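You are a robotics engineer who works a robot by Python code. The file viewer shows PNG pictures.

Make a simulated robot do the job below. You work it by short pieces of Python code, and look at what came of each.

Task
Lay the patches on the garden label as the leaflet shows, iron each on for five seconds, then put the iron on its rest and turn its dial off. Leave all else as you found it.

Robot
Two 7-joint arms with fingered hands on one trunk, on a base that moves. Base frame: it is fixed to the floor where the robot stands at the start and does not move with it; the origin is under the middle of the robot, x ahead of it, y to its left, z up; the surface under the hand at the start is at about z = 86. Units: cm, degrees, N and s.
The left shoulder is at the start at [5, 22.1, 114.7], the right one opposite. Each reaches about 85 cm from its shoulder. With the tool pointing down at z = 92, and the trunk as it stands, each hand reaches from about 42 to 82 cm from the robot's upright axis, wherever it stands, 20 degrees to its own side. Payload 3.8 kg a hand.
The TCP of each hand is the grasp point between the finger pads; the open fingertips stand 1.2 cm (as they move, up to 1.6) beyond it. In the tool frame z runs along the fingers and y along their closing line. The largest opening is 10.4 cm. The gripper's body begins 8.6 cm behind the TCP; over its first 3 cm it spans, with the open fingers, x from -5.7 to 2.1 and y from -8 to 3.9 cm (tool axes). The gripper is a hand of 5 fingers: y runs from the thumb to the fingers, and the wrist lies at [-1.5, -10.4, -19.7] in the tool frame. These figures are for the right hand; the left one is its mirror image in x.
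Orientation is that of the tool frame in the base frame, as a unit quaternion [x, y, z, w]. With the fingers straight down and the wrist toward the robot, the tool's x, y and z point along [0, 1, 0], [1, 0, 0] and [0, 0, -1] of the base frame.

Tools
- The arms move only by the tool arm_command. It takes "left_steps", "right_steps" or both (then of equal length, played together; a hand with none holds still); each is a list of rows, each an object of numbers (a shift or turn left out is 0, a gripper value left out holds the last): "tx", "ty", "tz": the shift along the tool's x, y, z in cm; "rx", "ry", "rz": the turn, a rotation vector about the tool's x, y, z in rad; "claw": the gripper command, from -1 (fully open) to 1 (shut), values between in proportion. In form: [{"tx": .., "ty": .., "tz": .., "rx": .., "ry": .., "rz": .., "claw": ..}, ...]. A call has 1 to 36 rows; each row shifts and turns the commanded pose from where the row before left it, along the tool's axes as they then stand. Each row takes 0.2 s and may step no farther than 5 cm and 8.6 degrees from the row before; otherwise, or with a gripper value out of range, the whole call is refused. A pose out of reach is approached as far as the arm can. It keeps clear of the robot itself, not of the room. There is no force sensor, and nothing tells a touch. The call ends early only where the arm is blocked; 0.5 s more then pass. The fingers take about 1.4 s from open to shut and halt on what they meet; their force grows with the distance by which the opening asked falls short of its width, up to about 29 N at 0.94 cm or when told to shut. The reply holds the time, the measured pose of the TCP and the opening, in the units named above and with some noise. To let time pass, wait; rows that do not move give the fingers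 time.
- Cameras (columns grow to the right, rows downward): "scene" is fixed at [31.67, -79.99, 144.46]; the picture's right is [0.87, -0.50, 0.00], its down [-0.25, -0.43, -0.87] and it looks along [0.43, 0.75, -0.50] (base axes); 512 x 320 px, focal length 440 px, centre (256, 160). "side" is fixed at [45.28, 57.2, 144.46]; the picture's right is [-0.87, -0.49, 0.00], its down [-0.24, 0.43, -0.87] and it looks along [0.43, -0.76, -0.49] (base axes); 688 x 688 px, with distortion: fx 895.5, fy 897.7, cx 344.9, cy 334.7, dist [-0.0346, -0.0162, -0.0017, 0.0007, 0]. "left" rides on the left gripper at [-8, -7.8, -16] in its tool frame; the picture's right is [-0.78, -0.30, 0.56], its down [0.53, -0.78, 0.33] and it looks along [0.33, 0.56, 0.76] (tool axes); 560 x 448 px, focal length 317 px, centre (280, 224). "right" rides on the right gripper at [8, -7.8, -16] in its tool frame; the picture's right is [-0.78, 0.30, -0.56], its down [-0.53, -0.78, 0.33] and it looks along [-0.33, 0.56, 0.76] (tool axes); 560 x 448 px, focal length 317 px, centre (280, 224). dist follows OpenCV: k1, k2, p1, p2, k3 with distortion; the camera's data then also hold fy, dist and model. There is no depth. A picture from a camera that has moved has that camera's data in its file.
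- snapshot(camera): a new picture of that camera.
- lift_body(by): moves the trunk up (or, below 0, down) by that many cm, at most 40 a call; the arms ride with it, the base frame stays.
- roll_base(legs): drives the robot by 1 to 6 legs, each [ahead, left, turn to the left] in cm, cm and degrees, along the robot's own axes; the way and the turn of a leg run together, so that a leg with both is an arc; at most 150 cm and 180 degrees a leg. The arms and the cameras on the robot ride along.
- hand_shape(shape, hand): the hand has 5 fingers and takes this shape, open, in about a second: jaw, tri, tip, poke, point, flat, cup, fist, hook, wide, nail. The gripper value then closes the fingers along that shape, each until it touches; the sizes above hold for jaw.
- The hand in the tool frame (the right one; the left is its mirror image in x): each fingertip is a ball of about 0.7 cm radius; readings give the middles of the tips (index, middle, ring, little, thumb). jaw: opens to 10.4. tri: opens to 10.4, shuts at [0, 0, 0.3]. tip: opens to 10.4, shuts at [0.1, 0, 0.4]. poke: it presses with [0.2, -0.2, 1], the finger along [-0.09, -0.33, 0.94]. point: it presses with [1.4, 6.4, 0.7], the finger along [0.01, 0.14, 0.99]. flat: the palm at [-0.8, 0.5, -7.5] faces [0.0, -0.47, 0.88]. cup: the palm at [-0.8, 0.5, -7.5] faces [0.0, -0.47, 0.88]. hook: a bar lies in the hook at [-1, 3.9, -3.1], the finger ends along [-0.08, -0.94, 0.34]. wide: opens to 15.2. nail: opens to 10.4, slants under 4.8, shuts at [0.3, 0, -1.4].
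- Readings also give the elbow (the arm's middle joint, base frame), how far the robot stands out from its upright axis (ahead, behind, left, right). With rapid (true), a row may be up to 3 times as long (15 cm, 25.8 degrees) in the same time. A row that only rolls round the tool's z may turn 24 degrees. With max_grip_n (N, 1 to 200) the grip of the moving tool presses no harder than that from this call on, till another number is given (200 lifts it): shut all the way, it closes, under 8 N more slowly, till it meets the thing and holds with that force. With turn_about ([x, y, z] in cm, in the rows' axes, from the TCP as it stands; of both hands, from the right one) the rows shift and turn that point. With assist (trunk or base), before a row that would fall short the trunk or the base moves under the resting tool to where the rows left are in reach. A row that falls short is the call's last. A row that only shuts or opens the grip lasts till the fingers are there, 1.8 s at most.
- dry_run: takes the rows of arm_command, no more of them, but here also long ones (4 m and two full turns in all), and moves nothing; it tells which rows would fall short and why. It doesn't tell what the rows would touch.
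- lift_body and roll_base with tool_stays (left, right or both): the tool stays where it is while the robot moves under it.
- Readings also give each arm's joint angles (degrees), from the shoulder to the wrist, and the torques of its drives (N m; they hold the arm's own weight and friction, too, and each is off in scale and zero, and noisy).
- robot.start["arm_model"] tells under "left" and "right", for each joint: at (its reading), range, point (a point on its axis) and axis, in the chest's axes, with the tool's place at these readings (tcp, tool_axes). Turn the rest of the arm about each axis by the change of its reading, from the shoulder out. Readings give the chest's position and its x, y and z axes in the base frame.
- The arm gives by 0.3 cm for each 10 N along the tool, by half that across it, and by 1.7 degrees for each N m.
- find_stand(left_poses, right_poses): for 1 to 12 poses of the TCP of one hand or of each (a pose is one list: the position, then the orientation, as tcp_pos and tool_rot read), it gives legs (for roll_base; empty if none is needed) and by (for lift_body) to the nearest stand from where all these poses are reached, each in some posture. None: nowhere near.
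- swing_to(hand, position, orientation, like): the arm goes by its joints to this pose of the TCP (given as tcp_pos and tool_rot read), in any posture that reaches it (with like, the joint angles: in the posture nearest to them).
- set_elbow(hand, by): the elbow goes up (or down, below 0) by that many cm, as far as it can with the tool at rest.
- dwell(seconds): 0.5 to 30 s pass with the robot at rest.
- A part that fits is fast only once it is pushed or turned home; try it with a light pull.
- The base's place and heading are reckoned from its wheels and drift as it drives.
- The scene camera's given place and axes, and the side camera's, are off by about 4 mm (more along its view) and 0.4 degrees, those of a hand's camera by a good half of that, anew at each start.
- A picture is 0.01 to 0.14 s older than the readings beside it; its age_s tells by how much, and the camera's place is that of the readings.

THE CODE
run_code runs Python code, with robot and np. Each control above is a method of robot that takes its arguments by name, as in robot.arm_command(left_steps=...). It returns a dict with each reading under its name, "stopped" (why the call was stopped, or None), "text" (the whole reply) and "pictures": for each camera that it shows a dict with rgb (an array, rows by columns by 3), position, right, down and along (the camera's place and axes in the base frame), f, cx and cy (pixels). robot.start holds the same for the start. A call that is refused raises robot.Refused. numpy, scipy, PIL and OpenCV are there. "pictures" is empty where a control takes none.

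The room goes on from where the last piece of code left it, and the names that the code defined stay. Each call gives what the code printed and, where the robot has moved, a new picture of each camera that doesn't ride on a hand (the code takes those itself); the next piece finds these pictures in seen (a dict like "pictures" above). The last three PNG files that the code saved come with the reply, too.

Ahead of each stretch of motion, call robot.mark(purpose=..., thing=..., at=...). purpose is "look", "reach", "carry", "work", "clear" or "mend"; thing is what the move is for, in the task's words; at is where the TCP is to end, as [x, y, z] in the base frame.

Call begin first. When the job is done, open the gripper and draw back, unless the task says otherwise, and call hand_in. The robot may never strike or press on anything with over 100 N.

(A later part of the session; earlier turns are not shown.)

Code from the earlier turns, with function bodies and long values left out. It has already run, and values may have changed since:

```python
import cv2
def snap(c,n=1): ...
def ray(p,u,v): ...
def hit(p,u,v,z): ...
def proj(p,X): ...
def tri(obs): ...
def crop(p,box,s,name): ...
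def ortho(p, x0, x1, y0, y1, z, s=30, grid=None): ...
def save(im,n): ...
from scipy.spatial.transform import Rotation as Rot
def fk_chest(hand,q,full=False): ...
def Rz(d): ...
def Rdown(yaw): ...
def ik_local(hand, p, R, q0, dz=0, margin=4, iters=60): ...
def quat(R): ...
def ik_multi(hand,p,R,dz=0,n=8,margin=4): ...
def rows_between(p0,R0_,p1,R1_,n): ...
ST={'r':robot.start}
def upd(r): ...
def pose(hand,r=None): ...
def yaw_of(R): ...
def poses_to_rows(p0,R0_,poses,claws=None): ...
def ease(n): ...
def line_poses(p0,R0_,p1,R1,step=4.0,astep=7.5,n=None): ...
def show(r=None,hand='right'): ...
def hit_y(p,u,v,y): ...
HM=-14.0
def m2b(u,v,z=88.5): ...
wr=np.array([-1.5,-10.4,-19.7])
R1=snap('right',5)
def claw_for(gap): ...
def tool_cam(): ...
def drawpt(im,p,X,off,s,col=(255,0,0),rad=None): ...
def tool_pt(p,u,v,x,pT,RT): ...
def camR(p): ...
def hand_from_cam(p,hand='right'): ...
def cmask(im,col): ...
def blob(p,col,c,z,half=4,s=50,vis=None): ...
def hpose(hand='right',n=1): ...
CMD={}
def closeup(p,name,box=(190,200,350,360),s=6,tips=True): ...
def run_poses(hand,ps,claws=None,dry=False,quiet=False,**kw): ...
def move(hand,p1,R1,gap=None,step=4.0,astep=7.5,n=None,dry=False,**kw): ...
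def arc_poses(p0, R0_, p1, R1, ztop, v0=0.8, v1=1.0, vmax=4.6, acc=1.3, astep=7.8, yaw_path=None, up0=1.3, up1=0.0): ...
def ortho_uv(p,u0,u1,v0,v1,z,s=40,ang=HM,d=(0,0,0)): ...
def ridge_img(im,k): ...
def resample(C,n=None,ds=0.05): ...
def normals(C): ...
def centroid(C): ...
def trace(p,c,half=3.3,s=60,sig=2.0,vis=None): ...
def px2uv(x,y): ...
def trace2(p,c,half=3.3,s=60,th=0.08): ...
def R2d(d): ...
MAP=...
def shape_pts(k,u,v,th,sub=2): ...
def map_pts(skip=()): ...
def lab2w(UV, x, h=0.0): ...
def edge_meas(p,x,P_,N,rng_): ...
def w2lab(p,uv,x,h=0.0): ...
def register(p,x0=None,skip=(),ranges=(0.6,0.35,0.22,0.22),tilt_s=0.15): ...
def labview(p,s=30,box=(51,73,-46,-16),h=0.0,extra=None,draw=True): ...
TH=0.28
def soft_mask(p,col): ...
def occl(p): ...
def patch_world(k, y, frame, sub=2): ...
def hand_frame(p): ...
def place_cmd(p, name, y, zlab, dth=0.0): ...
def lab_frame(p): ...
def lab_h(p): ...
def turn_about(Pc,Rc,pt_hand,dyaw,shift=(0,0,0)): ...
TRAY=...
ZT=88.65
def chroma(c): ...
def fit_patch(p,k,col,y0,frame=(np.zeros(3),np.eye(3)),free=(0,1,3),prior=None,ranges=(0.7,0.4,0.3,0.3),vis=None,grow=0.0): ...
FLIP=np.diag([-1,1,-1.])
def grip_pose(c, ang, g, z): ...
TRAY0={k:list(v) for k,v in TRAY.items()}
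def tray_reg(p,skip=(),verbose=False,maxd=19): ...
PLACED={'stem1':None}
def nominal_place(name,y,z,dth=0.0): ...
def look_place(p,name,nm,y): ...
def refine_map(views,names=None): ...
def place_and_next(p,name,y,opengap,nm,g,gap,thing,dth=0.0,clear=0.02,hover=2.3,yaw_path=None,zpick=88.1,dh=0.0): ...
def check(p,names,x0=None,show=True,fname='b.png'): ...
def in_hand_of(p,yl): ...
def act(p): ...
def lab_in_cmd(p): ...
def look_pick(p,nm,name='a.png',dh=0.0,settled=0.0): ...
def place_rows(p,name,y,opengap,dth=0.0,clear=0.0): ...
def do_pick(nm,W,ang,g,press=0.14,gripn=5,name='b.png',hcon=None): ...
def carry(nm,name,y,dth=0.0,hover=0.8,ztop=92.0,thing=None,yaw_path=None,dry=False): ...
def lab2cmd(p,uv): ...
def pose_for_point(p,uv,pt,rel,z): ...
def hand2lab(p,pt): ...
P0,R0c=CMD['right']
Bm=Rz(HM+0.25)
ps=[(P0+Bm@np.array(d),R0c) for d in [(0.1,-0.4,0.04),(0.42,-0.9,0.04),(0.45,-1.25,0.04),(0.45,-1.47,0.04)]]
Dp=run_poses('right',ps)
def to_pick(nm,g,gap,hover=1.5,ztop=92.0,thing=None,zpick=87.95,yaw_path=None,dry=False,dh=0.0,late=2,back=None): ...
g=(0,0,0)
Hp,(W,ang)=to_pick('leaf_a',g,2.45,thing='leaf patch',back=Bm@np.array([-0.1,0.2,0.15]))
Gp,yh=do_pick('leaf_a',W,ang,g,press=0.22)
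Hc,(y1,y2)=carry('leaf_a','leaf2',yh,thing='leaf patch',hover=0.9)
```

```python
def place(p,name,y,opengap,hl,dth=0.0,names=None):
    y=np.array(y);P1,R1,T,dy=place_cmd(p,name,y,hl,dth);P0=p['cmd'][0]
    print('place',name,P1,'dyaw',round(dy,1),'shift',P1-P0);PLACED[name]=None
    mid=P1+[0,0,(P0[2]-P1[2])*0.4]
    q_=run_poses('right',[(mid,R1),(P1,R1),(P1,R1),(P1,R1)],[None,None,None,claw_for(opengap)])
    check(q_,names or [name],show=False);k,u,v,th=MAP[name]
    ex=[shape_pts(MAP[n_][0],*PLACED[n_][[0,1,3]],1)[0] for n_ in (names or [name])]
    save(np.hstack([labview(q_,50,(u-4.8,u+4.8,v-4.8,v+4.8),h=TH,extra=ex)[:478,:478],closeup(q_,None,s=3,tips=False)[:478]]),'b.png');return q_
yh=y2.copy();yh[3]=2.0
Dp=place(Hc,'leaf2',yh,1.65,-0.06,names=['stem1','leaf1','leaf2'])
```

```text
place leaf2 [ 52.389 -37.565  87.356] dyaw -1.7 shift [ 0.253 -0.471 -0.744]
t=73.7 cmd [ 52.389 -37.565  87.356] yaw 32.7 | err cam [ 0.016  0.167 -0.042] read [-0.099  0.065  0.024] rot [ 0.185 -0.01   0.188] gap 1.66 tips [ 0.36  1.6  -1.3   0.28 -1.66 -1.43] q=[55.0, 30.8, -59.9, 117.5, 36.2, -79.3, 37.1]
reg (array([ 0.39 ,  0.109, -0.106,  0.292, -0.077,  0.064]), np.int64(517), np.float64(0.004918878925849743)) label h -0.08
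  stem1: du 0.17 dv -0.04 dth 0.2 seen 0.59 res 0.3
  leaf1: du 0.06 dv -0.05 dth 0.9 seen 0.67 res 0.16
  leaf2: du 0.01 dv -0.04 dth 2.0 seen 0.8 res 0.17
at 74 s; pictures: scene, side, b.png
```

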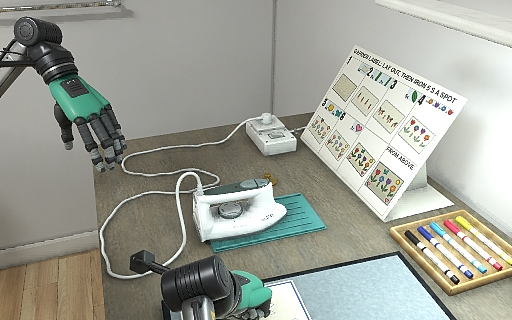

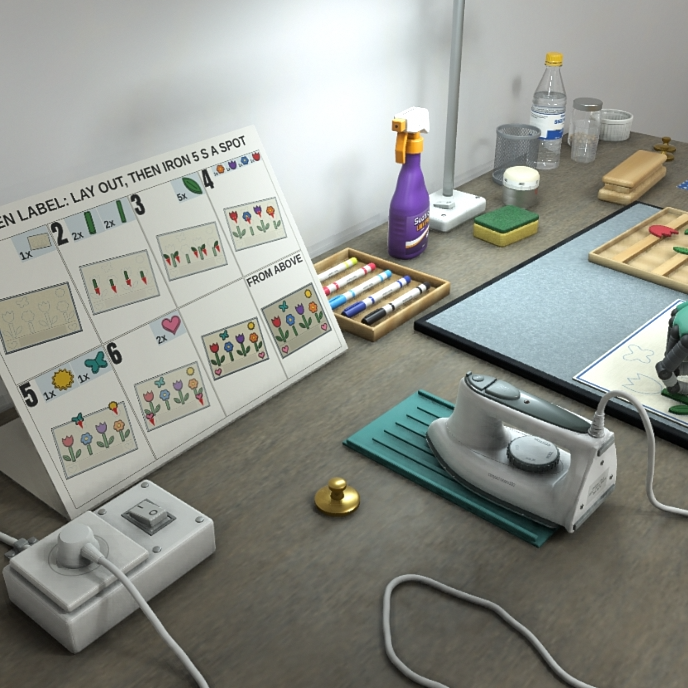

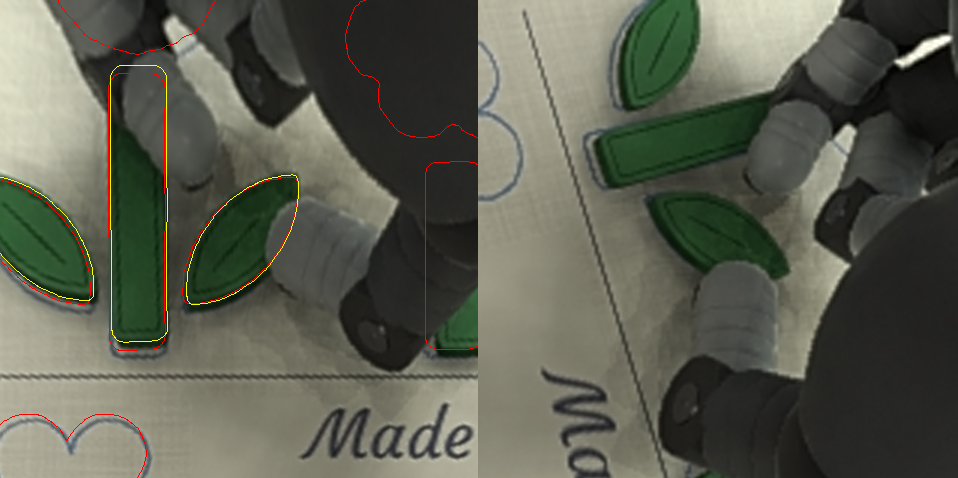

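```python
def fetch(nm,name,g,gap,thing,press=0.2,hover=0.9,gapok=(0.6,1.5),dth=0.0,back=None,yaw_path=None,yaw_path2=None):
    global Hp,Gp,Hc,yh
    Hp,(W,ang)=to_pick(nm,g,gap,thing=thing,back=back,yaw_path=yaw_path)
    assert np.linalg.norm(W[:2]-TRAY[nm][2:4])<0.7 and abs((ang-TRAY[nm][4]+180)%360-180)<8
    Gp,yh=do_pick(nm,W,ang,g,press=press)
    assert gapok[0]<Gp['gap']<gapok[1],'gap'
    Hc,ys=carry(nm,name,yh,thing=thing,hover=hover,dth=dth,yaw_path=yaw_path2);return ys
y1,y2=fetch('leaf_c','leaf3',(0,0,0),2.45,'leaf patch')
```

```text
t=76.6 cmd [ 55.448 -72.596  89.45 ] yaw 76.3 | err cam [-0.095 -0.06  -0.33 ] read [-0.148  0.006 -0.12 ] rot [0.217 0.072 0.187] gap 2.51 tips [ 0.23  1.96 -1.41  0.19 -2.07 -1.49] q=[46.7, 66.6, -33.6, 88.3, 105.5, -80.8, -65.9]
leaf_c h reg (np.float64(-0.76), 5) h pose -0.8 in hand [-0.125  0.127 -0.776  0.243] 0.87 0.38 -> world [ 55.271 -72.512  88.616] -13.5 moved [0.024 0.265]
t=78.3 cmd [ 55.553 -72.579  88.036] yaw 76.5 | err cam [ 0.237  0.072 -0.074] read [ 0.117  0.009 -0.086] rot [ 0.23   0.003 -0.031] gap 1.14 tips [ 0.41  1.08 -1.3   0.35 -1.42 -1.46] q=[46.1, 65.6, -34.0, 87.2, 104.6, -80.0, -66.8]
torques [11.18, 7.57, 6.88, 1.71, 0.3, -0.07, -0.04] act z 87.96
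held [-0.339  0.082  0.42   1.284] 0.83 0.27 h 0.41
t=80.8 cmd [ 50.433 -45.097  88.1  ] yaw 116.9 | err cam [ 0.067  0.054 -0.411] read [ 0.197  0.047 -0.25 ] rot [-0.22  0.17  0.28] gap 0.78 tips [ 0.33  0.99 -1.23  0.35 -1.42 -1.46] q=[60.2, 34.3, -52.1, 95.6, 94.3, -90.8, -65.1]
reg (array([ 0.15 ,  0.207, -0.222,  0.242, -0.228, -0.199]), np.int64(836), np.float64(0.010306333608395425)) label h -0.57
flat fit [-0.435 -0.127  0.42  -5.08 ] 0.54 0.28
tilt fit [-0.454  0.014  0.262  3.717 -2.71   7.197] 0.62 0.11
at 81 s; pictures: scene, side, b.png, a.png
```

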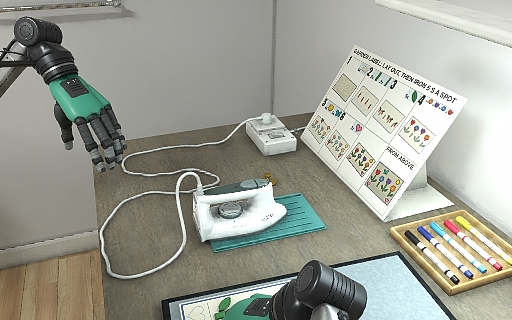

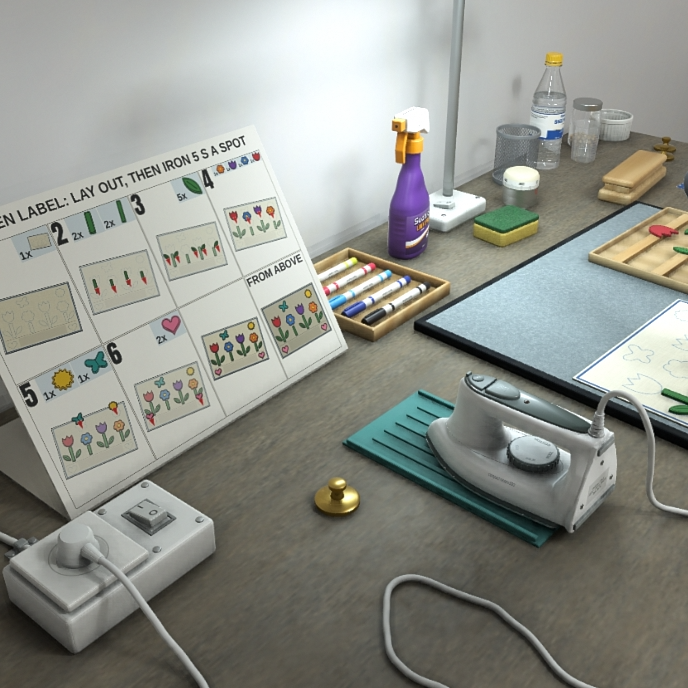

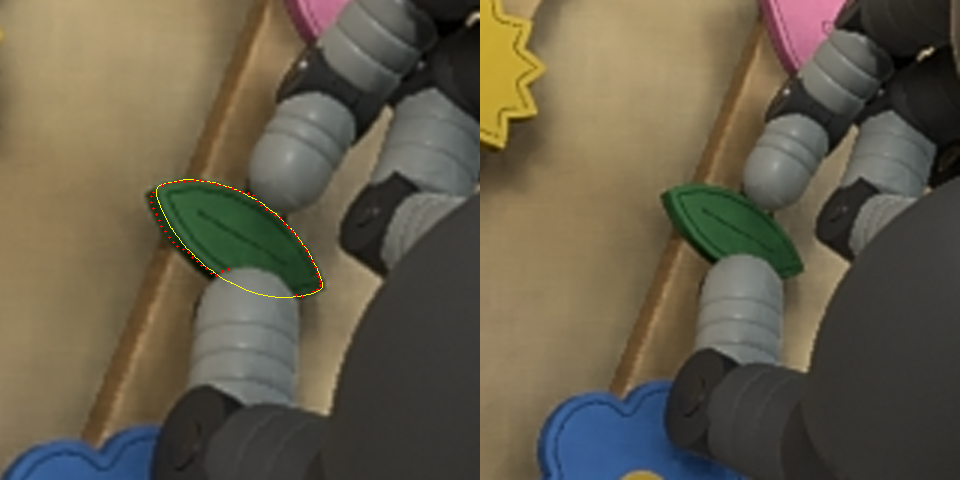

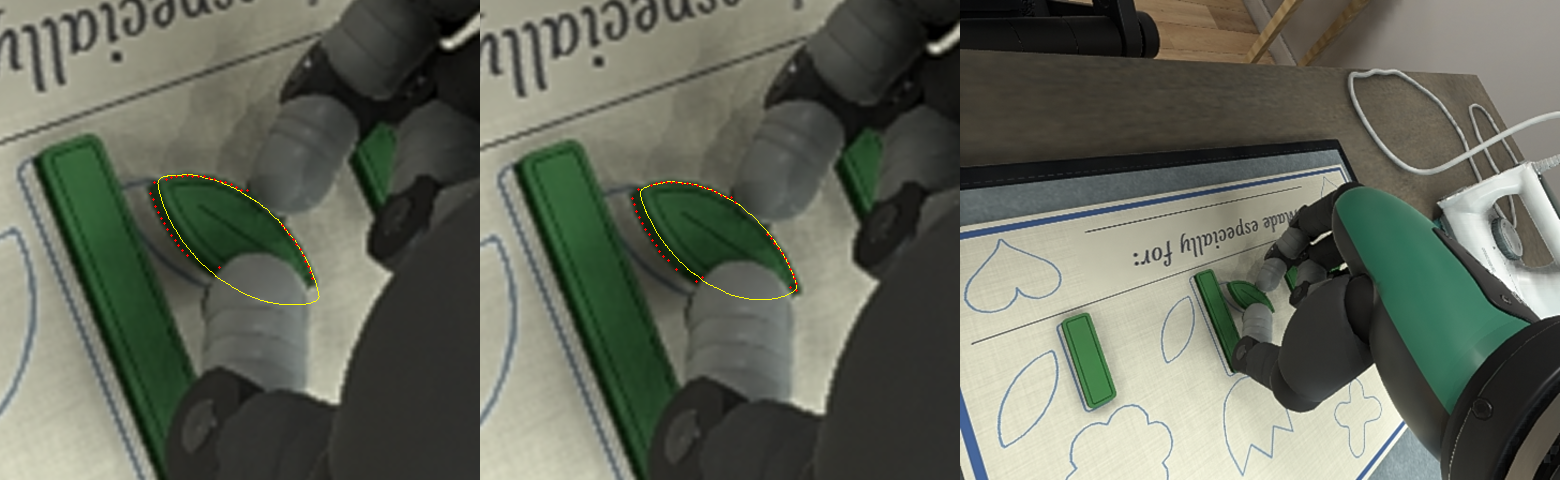

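```python
yh=y2.copy();yh[3]=3.0;yh[0]-=0.03;yh[1]-=0.04
Dp=place(Hc,'leaf3',yh,1.6,-0.12,names=['stem3','stem4','leaf3'])
```

```text
place leaf3 [ 50.346 -44.982  87.651] dyaw -2.1 shift [-0.087  0.114 -0.449]
t=82.7 cmd [ 50.346 -44.982  87.651] yaw 114.8 | err cam [ 0.079  0.061 -0.161] read [0.224 0.052 0.009] rot [-0.006 -0.013  0.088] gap 1.7 tips [ 0.28  1.61 -1.32  0.33 -1.66 -1.45] q=[59.2, 35.1, -51.7, 96.9, 93.7, -89.2, -63.5]
reg (array([ 0.157,  0.314, -0.128,  0.15 , -0.298, -0.186]), np.int64(799), np.float64(0.011121276066832856)) label h -0.27
  stem3: du -0.02 dv 0.23 dth -0.8 seen 0.34 res 0.31
  stem4: du -0.06 dv 0.13 dth -0.5 seen 0.91 res 0.45
  leaf3: du 0.08 dv -0.03 dth -7.2 seen 0.79 res 0.19
at 83 s; pictures: scene, side, b.png
```

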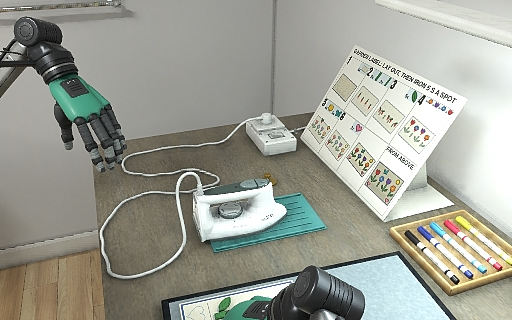

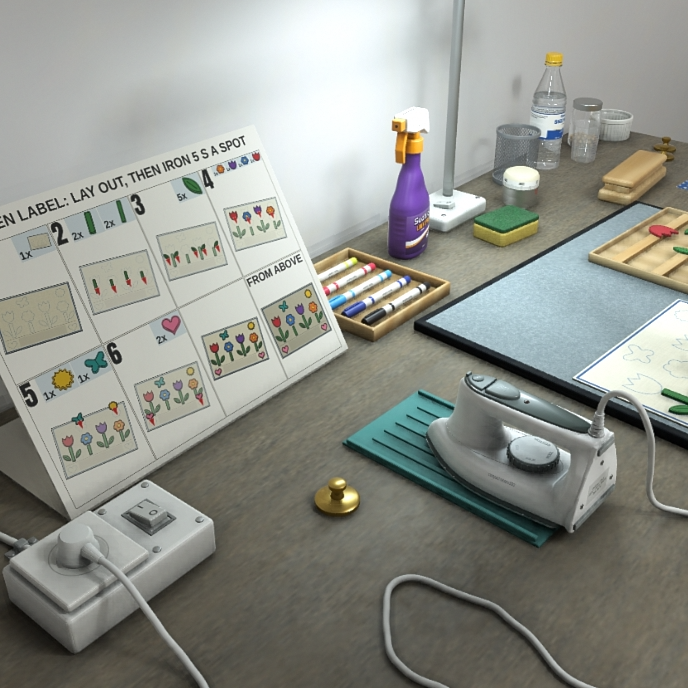

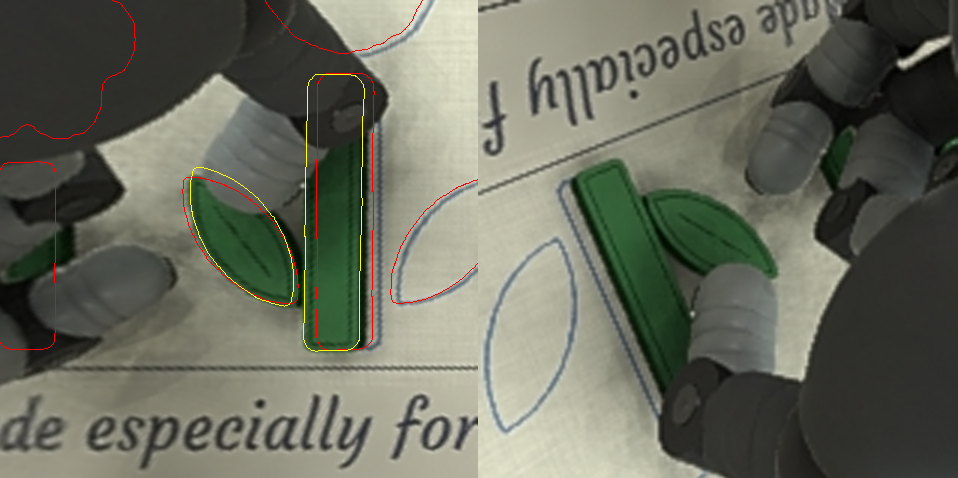

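```python
y1,y2=fetch('leaf_d','leaf4',(0,0,0),2.45,'leaf patch')
Hd=Hp;crop(Hd,(100,200,400,448),3.5,'c.png')
```

```text
t=85.5 cmd [ 61.878 -74.595  89.45 ] yaw 79.0 | err cam [ 0.145 -0.311 -0.12 ] read [ 0.162 -0.215 -0.08 ] rot [-0.138  0.095  0.317] gap 2.4 tips [ 0.26  1.91 -1.41  0.3  -2.04 -1.47] q=[62.4, 51.5, -37.6, 63.2, 96.6, -91.6, -76.3]
leaf_d h reg (np.float64(-0.8), 5) h pose -0.93 in hand [-0.246  0.3   -0.837 -0.602] 0.88 0.52 -> world [ 61.746 -74.441  88.618] -11.6 moved [0.072 0.349]
t=87.0 cmd [ 62.03  -74.499  88.038] yaw 78.4 | err cam [ 0.203  0.007 -0.118] read [ 0.24  -0.011 -0.048] rot [-0.102 -0.003  0.15 ] gap 1.38 tips [ 0.32  1.19 -1.46  0.33 -1.37 -1.51] q=[62.0, 52.0, -39.9, 63.4, 97.9, -88.8, -76.3]
torques [14.05, 5.61, 5.54, 2.61, 0.26, -0.03, -0.08] act z 87.95
held [-0.273  0.127  0.42   1.263] 0.8 0.41 h 0.55
t=89.8 cmd [ 49.155 -49.518  88.1  ] yaw 33.4 | err cam [-0.013 -0.04  -0.121] read [-0.005 -0.032  0.   ] rot [-0.17   0.148  0.19 ] gap 0.8 tips [ 0.42  0.9  -1.39  0.22 -1.38 -1.53] q=[45.6, 57.0, -48.9, 132.1, 48.5, -70.2, 30.3]
reg (array([ 0.375, -0.01 , -0.196,  0.182, -0.118,  0.069]), np.int64(1152), np.float64(0.006329432358658115)) label h -0.81
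flat fit [-0.507 -0.123  0.42  -3.195] 0.46 0.1
tilt fit [-0.405  0.015  0.171  5.383 -1.597  6.355] 0.51 0.12
at 90 s; pictures: scene, side, b.png, a.png, c.png
```

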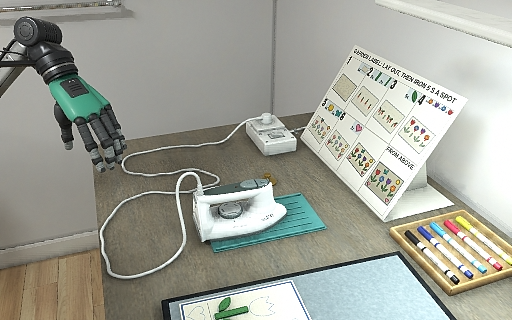

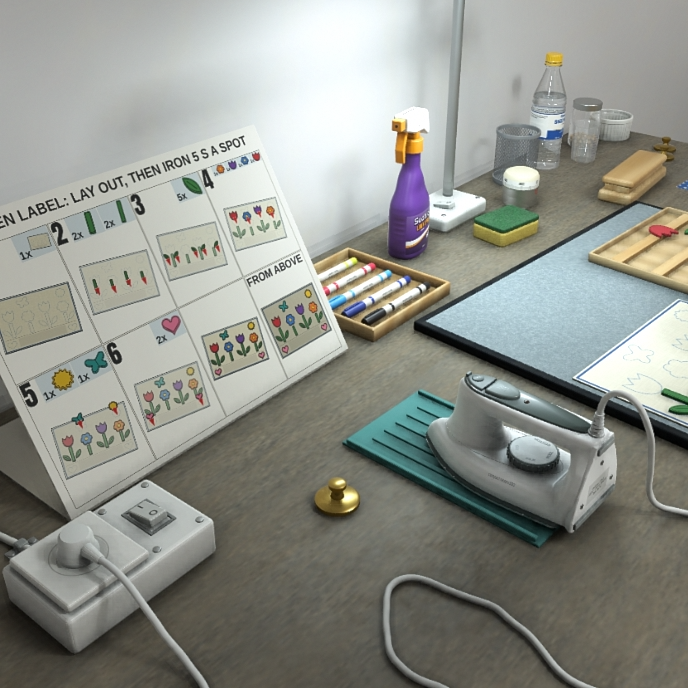

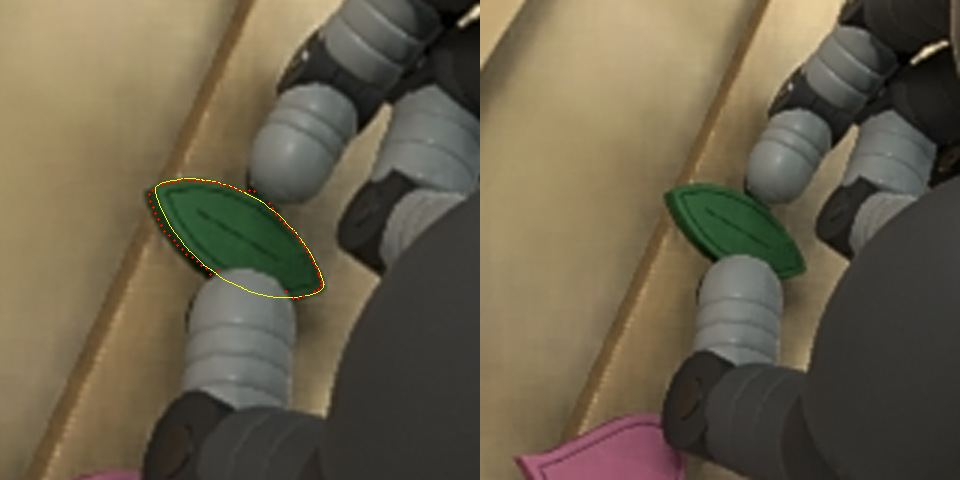

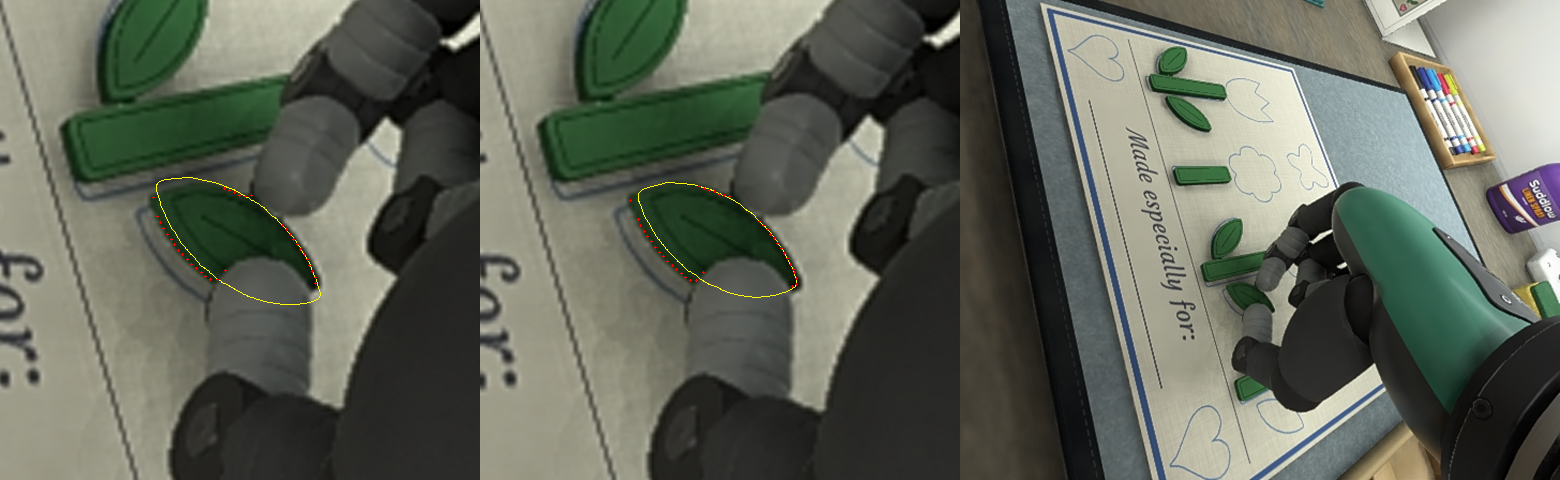

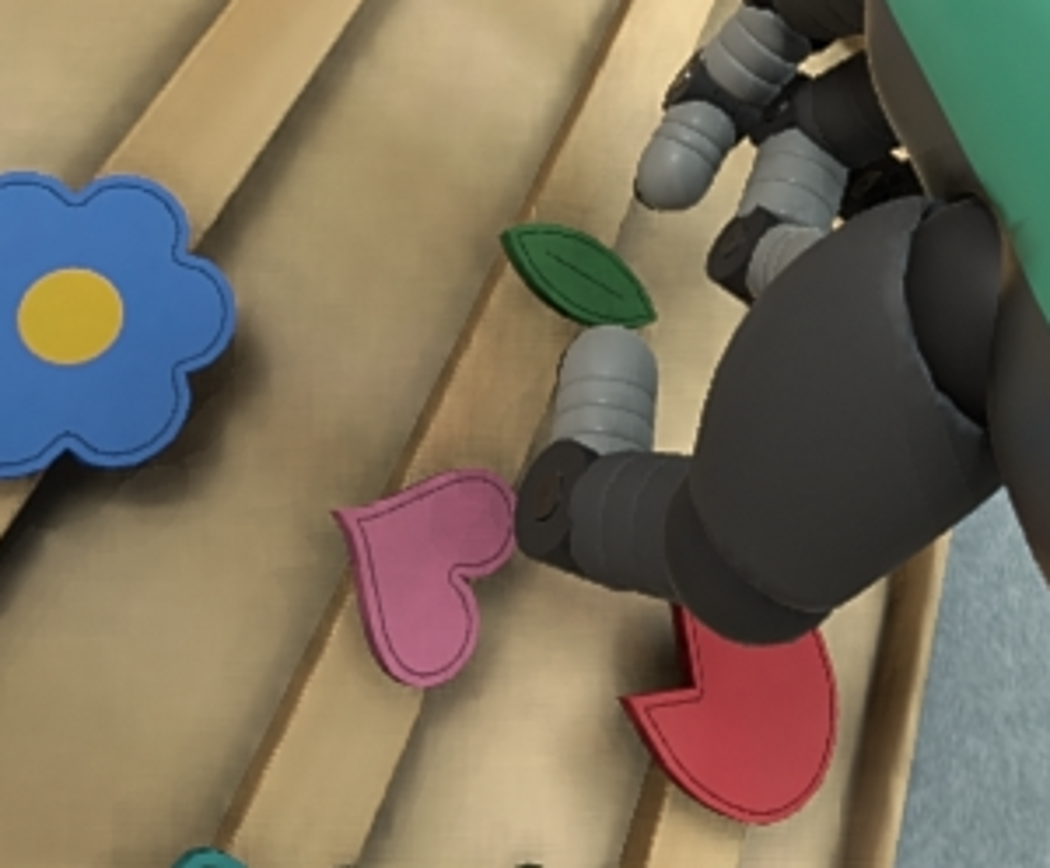

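```python
yh=y2.copy();yh[3]=2.5
Dp=place(Hc,'leaf4',yh,1.65,-0.03,names=['stem1','leaf1','leaf2','stem2','stem3','leaf3','leaf4'])
for rel in [60,76,90,100,110]:
    R=Rdown(HM+rel);P1=np.array([62.3,-84.8,88.3])
    ps=arc_poses(*CMD['right'],P1,R,92,v0=1.0,v1=0.5,up0=1.5,up1=0.8)
    print(rel,np.linalg.norm(P1+R@wr-np.array([11.7,-60.7,114.7])),run_poses('right',ps,dry=True)[:260])
```

```text
place leaf4 [ 49.375 -49.773  87.319] dyaw -1.5 shift [ 0.219 -0.256 -0.781]
t=91.4 cmd [ 49.375 -49.773  87.319] yaw 31.8 | err cam [ 0.142  0.051 -0.248] read [ 0.105  0.003 -0.159] rot [-0.111  0.13   0.363] gap 1.69 tips [ 0.38  1.53 -1.4   0.26 -1.63 -1.52] q=[44.5, 57.0, -49.3, 131.4, 46.6, -69.4, 31.5]
reg (array([ 0.456,  0.125, -0.167,  0.281, -0.07 ,  0.097]), np.int64(1089), np.float64(0.006023340237968124)) label h 0.12
  stem1: du 0.19 dv 0.03 dth 1.2 seen 0.62 res 0.11
  leaf1: du 0.11 dv 0.01 dth 3.7 seen 0.84 res 0.25
  leaf2: du 0.02 dv -0.02 dth 1.5 seen 0.92 res 0.12
  stem2: du -0.01 dv -0.15 dth 0.9 seen 0.91 res 0.24
  stem3: du 0.00 dv 0.22 dth -1.9 seen 0.45 res 0.21
  leaf3: du 0.02 dv -0.07 dth -4.0 seen 0.8 res 0.36
  leaf4: du 0.01 dv 0.00 dth 2.1 seen 0.8 res 0.13
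60 55.54607272569922 every row is in reach
right fingertips at the last pose, as now bent (base frame): [[63.1, -83.4, 89.5], [62.8, -85.5, 93.6], [63.8, -86.9, 94.2], [64.5, -87.8, 94.8], [61.0, -85.8, 89.6]]
76 58.42036269600551 every row is in reach
right fingertips at the last pose, as now bent (base frame): [[62.7, -83.3, 89.5], [63.0, -85.4, 93.6], [64.3, -86.5, 94.2], [65.2, -87.1, 94.8], [61.3, -86.1, 89.6]]
90 60.770253654953954 every row is in reach
right fingertips at the last pose, as now bent (base frame): [[62.4, -83.2, 89.5], [63.1, -85.3, 93.6], [64.7, -86.0, 94.2], [65.7, -86.3, 94.8], [61.7, -86.4, 89.6]]
100 62.286316551142825 every row is in reach
right fingertips at the last pose, as now bent (base frame): [[62.1, -83.3, 89.5], [63.2, -85.1, 93.6], [64.9, -85.6, 94.2], [65.9, -85.7, 94.8], [62.0, -86.5, 89.6]]
110 63.627266706599926 right hand would fall short: row 12, 13 (row 12: the arm is stretched; short by 0.7 cm and 1.0 degrees; the last pose is in reach with the trunk moved by -5.0 cm; with assist the robot looks for a place from which the rows are in reach)
right fingertips at the
at 91 s; pictures: scene, side, b.png
```

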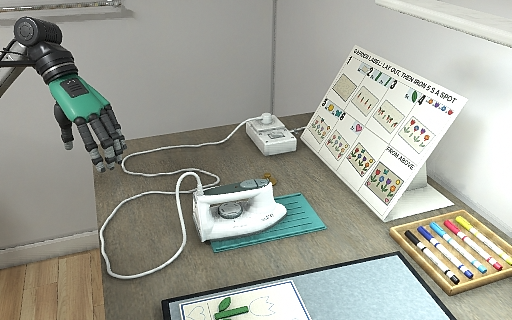

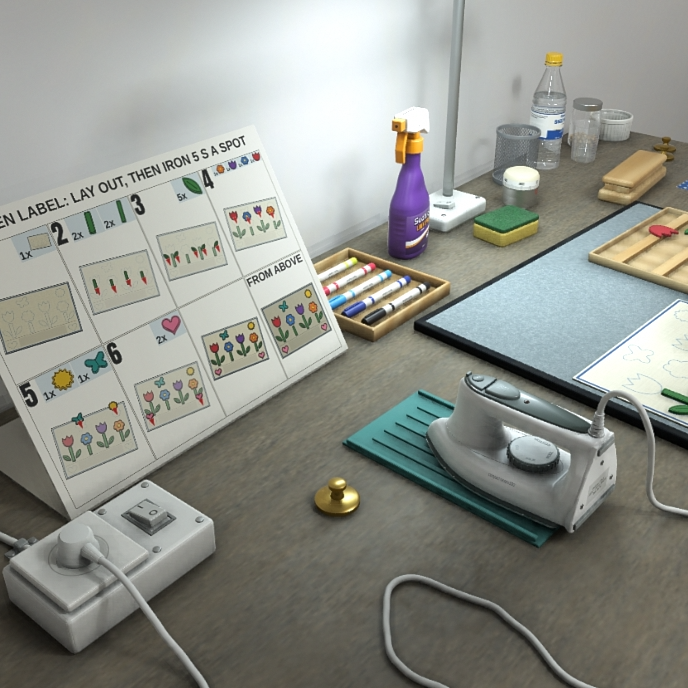

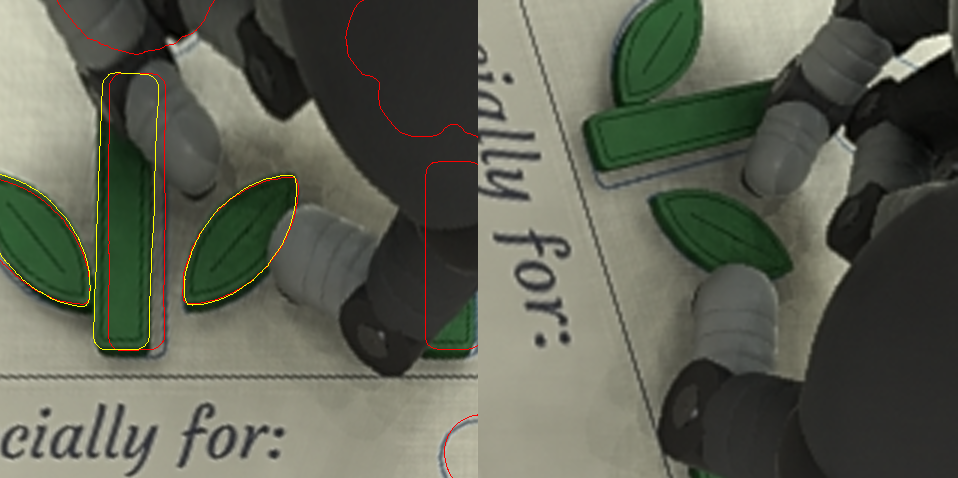

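```python
THUMB=np.array([-0.22,-1.8])
Ra=Rdown(HM+88);Wt=m2b(81.75,-68.6,89.3);Pa=Wt-Ra@FLIP@np.r_[THUMB,0]
ps=arc_poses(*CMD['right'],Pa,Ra,92,v0=1.0,v1=0.5,up0=1.5,up1=0.8);cl=[None]*2+[claw_for(2.6)]*(len(ps)-2)
print(run_poses('right',ps,cl,dry=True)[:80])
robot.mark(purpose='reach',thing='leaf patch between the ribs',at=[float(Pa[0]),float(Pa[1]),87.4])
He=run_poses('right',ps,cl)
tr=tray_reg(He,verbose=True);print(tr,88.42-act(He)[2])
def hand_ortho(p,h,half=6,s=60,cx=0,cy=0):
    O,A=hand_frame(p);xs=cx+half-np.arange(2*half*s)/s;ys=cy+half-np.arange(2*half*s)/s
    X=np.stack(np.broadcast_arrays(xs[:,None],ys[None,:],h),-1)@A.T+O;uv=proj(p,X).astype(np.float32)
    im=cv2.remap(p['rgb'],uv[...,0],uv[...,1],cv2.INTER_CUBIC)
    for x in range(-half,half+1):
        for y in range(-half,half+1): cv2.drawMarker(im,(int((half-y)*s),int((half-x)*s)),(255,0,0) if x or y else (255,255,0),cv2.MARKER_CROSS,7,1)
    return im
h=88.42-act(He)[2] if tr is None else 0.5*(tr[2]+88.42-act(He)[2])
save(np.hstack([hand_ortho(He,h-0.14),hand_ortho(He,h-0.65+0.14)]),'a.png');crop(He,(120,150,420,448),3.5,'b.png')
```

```text
every row is in reach
right fingertips at the last pose, as now bent (base frame
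t=94.4 cmd [ 63.433 -84.67   89.3  ] yaw 74.0 | err cam [ 0.186  0.081 -0.04 ] read [ 0.257  0.05  -0.02 ] rot [0.079 0.216 0.337] gap 2.57 tips [ 0.25  2.03 -1.4   0.27 -2.15 -1.49] q=[77.3, 45.0, -40.0, 29.0, 89.6, -97.0, -94.2]
    blue [0.317 0.6  ] 1.0 0.29
    fly [0.224 0.11 ] 1.0 0.34
    heart_a [0.18  0.086] 0.98 0.38
    heart_b [0.208 0.193] 0.99 0.41
(array([-0.227, -0.195, -0.   ,  0.048, -0.022,  0.058]), 4, np.float64(-0.6098229988938613)) -0.8501248326414412
at 94 s; pictures: scene, side, a.png, b.png
```

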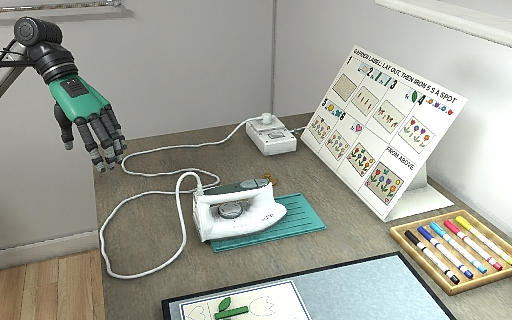

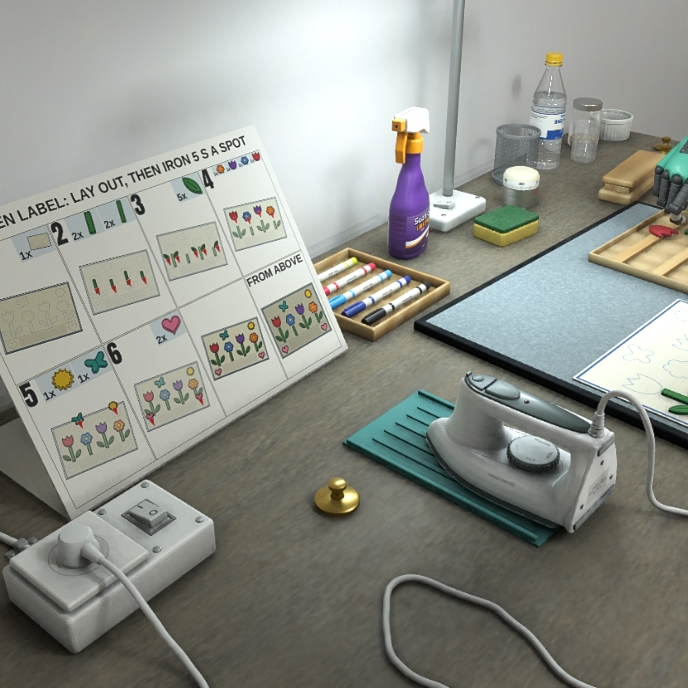

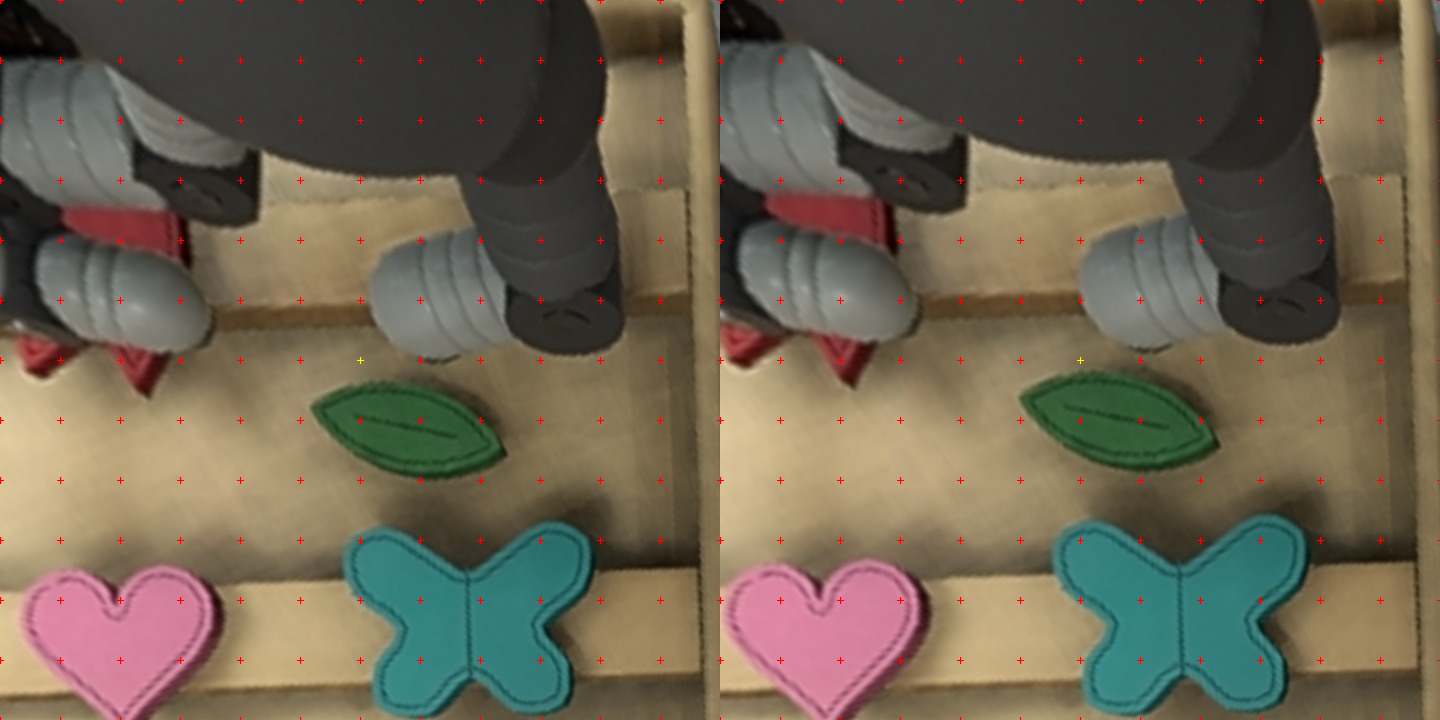

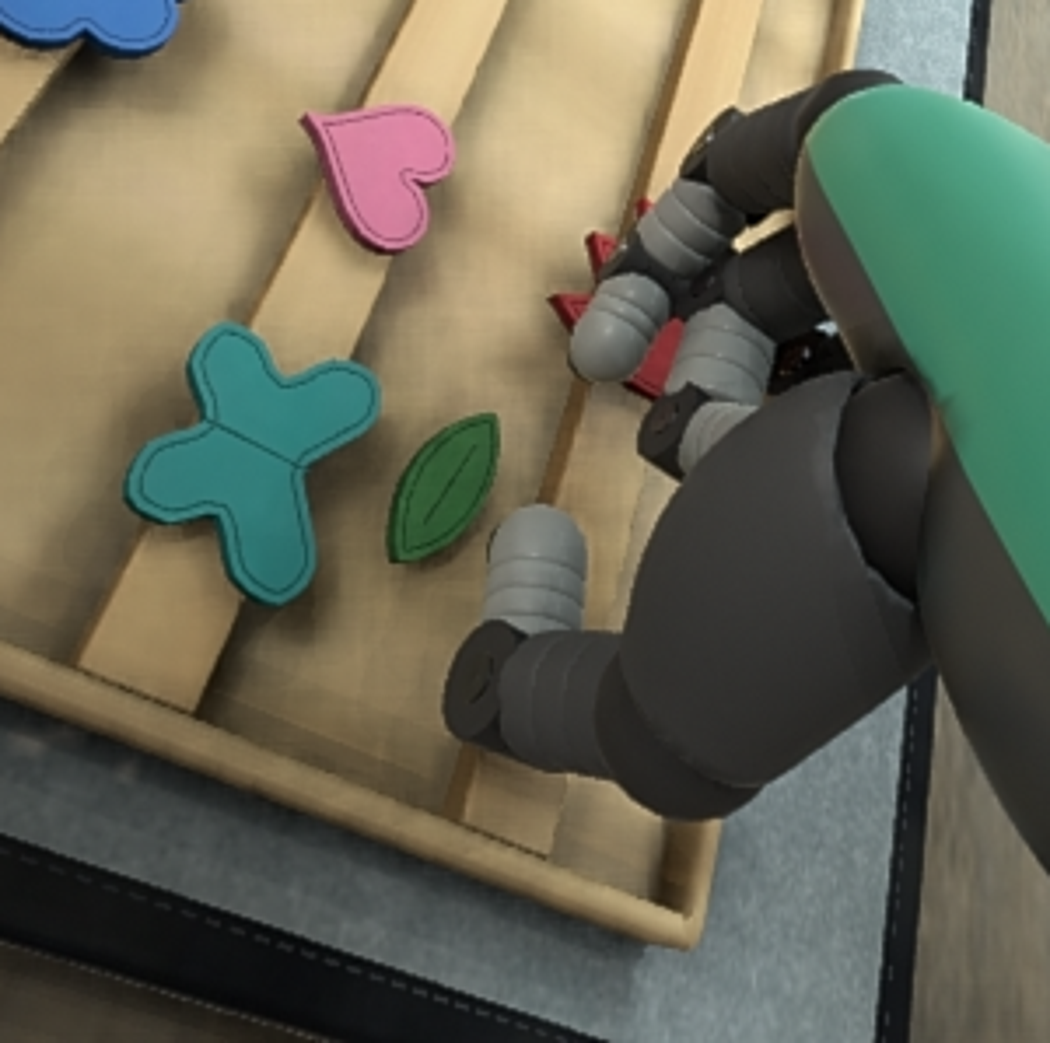

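```python
P0,R0c=CMD['right'];A0=R0c@FLIP
way=[(0.08,-0.25,-0.7),(0.12,-0.42,-1.45),(0.12,-0.42,-1.82),(-0.3,-0.42,-1.82),(-0.75,-0.33,-1.82),(-1.1,-0.18,-1.82),(-1.33,-0.02,-1.82)]
ps=[(P0+A0@np.array(d),R0c) for d in way]
robot.mark(purpose='work',thing='leaf patch between the ribs',at=list(map(float,ps[-1][0])))
He2=run_poses('right',ps,[claw_for(2.2)]+[None]*6);print(ST['r']['right_joint torques'])
TRAY0['blue'][2:4]=[TRAY0['blue'][2]+0.1,TRAY0['blue'][3]+0.45];TRAY['blue'][2:4]=TRAY0['blue'][2:4]
print(tray_reg(He2,verbose=True),88.42-act(He2)[2])
save(np.hstack([hand_ortho(He2,0.9),hand_ortho(He2,0.5)]),'a.png');closeup(He2,'b.png',s=5,tips=False);
```

```text
t=96.1 cmd [ 62.149 -84.322  87.48 ] yaw 74.0 | err cam [ 0.07  -0.031  0.012] read [ 0.161 -0.108  0.01 ] rot [-0.145  0.204  0.266] gap 2.26 tips [ 0.2   1.97 -1.34  0.23 -1.9  -1.65] q=[69.6, 48.9, -37.5, 38.8, 92.1, -95.0, -91.0]
[13.24, 4.19, 4.11, 3.4, 0.56, -0.15, -0.02]
    purple [0.177 0.111] 0.83 0.4
    blue [0.115 0.14 ] 1.0 0.35
    fly [0.103 0.117] 1.0 0.37
    heart_a [0.083 0.099] 0.98 0.62
    heart_b [0.062 0.176] 0.99 0.43
(array([-0.123, -0.165,  0.067, -0.028,  0.026, -0.039]), 5, np.float64(1.0909641123128182)) 0.9291939830196867
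at 96 s; pictures: scene, side, a.png, b.png
```

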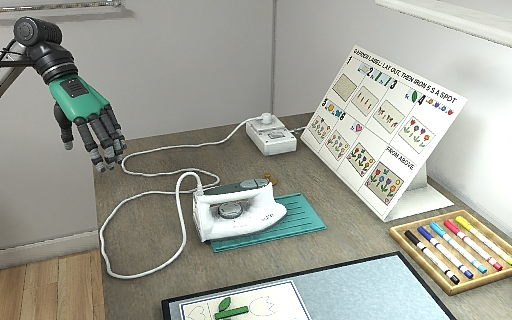

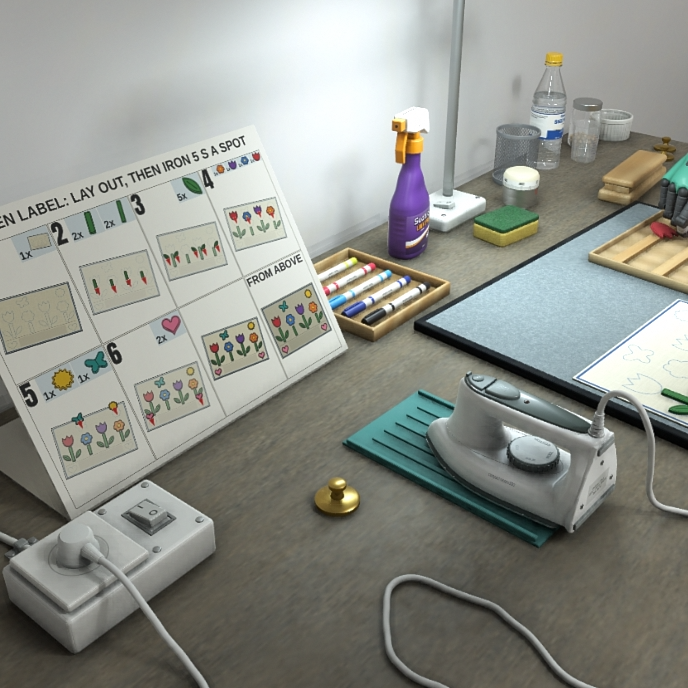

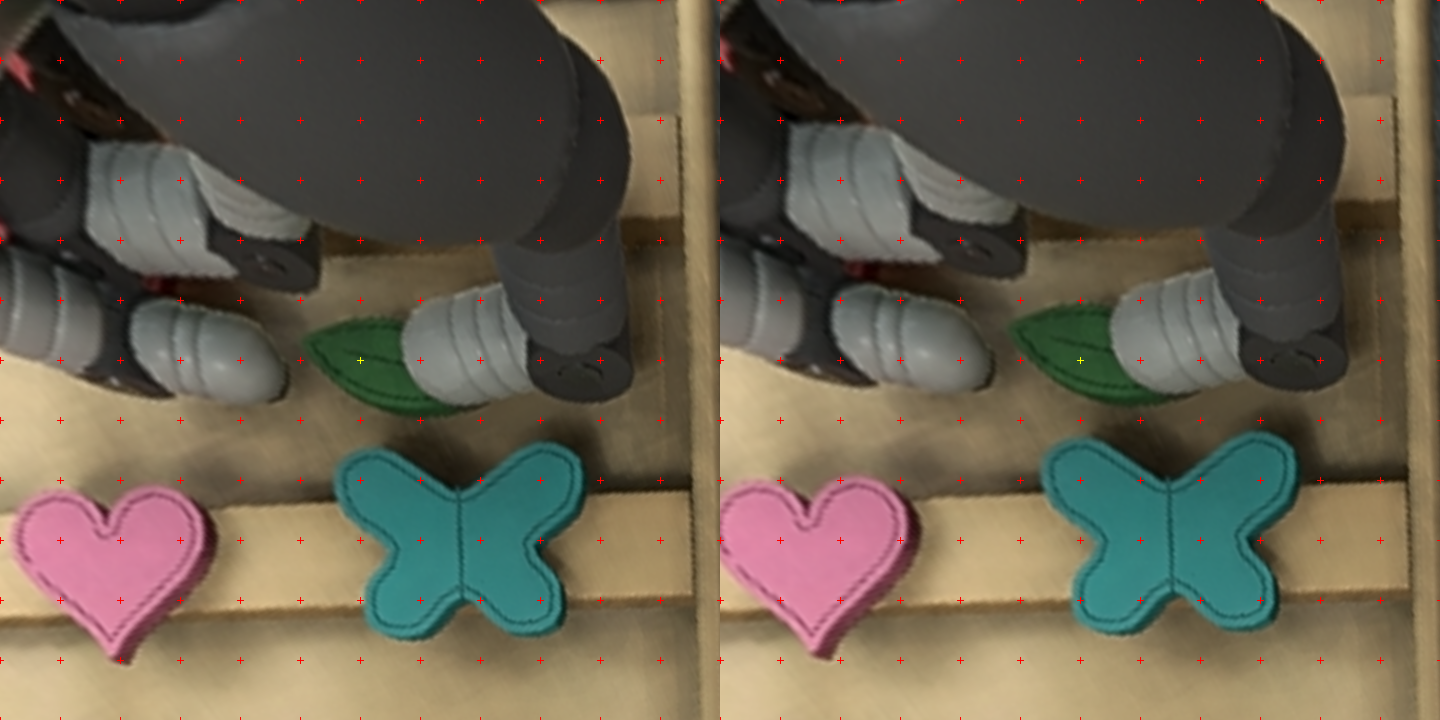

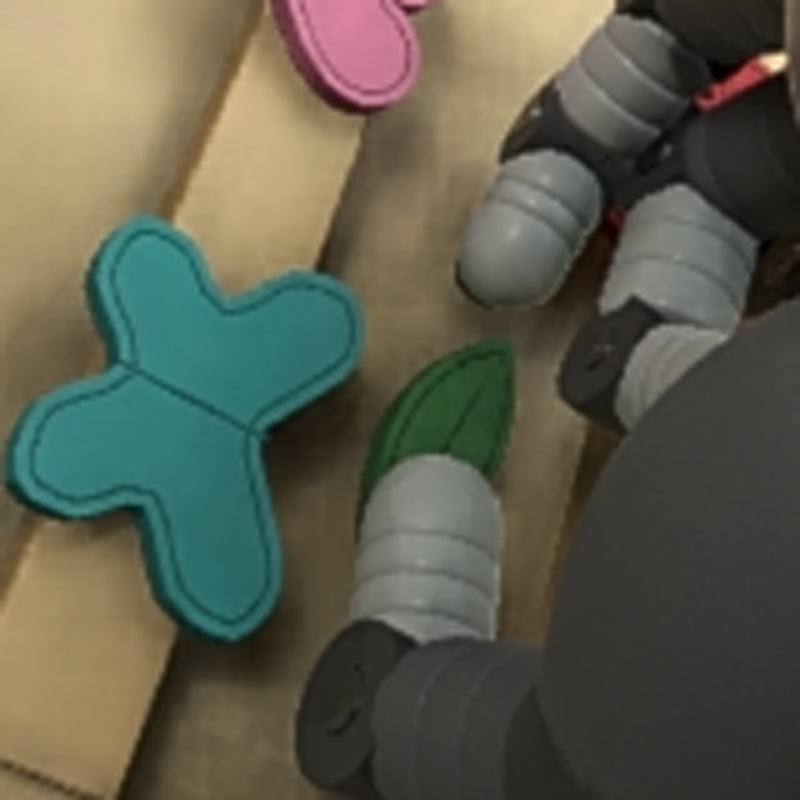

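```python
def regcam(p):
    x,n,h=tray_reg(p);q_={k:v for k,v in p.items()};Rr=Rot.from_rotvec(np.radians(x[3:6])).as_matrix()
    q_['position']=np.array(p['position'])+x[:3]
    for k in('right','down','along'): q_[k]=Rr@np.array(p[k])
    return q_,h
Her,hHe=regcam(He);He2r,hHe2=regcam(He2);print(hHe,hHe2)
for d in [0.5,0.7,0.9,1.1,1.3]:
    z=ZT-d;a=fit_patch(R1,'leaf','green',[*hit(R1,*proj(R1,[62.43,-85.13,87.7]),z),62,0,0])
    b=fit_patch(Her,'leaf','green',[*a[0][:2],z,62,0,0]);c=fit_patch(He2r,'leaf','green',[*a[0][:2],z,62,0,0])
    print(d,a[0][[0,1,3]],b[0][[0,1,3]],b[1:],c[0][[0,1,3]],c[1:])
print(He2['tips'],He['tips'])
Sx=snap('side',5);crop(Sx,(600,170,688,270),10,'a.png')
```

```text
-0.5765233698477488 1.0909641123128182
0.5 [ 62.169 -84.886  62.24 ] [ 62.146 -85.158  61.801] (np.float64(1.0), 0.51) [ 61.942 -85.114  61.905] (np.float64(0.62), 0.19)
0.7 [ 62.277 -84.991  62.134] [ 62.243 -85.104  62.103] (np.float64(1.0), 0.37) [ 62.071 -85.026  61.219] (np.float64(0.62), 0.18)
0.9 [ 62.386 -85.097  62.03 ] [ 62.342 -85.047  62.293] (np.float64(1.0), 0.22) [ 62.203 -84.939  60.709] (np.float64(0.63), 0.16)
1.1 [ 62.494 -85.203  61.94 ] [ 62.441 -84.989  62.383] (np.float64(1.0), 0.13) [ 62.333 -84.851  59.982] (np.float64(0.63), 0.17)
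1.3 [ 62.602 -85.309  61.861] [ 62.542 -84.93   62.442] (np.float64(1.0), 0.15) [ 62.462 -84.764  59.384] (np.float64(0.66), 0.17)
[[ 0.2   1.97 -1.34]
 [-0.89 -0.37 -4.7 ]
 [-2.52 -0.74 -5.48]
 [-3.63 -0.77 -6.12]
 [ 0.23 -1.9  -1.65]] [[ 0.25  2.03 -1.4 ]
 [-0.93 -0.38 -4.84]
 [-2.48 -0.81 -5.51]
 [-3.63 -0.77 -6.12]
 [ 0.27 -2.15 -1.49]]
at 96 s; pictures: a.png
```

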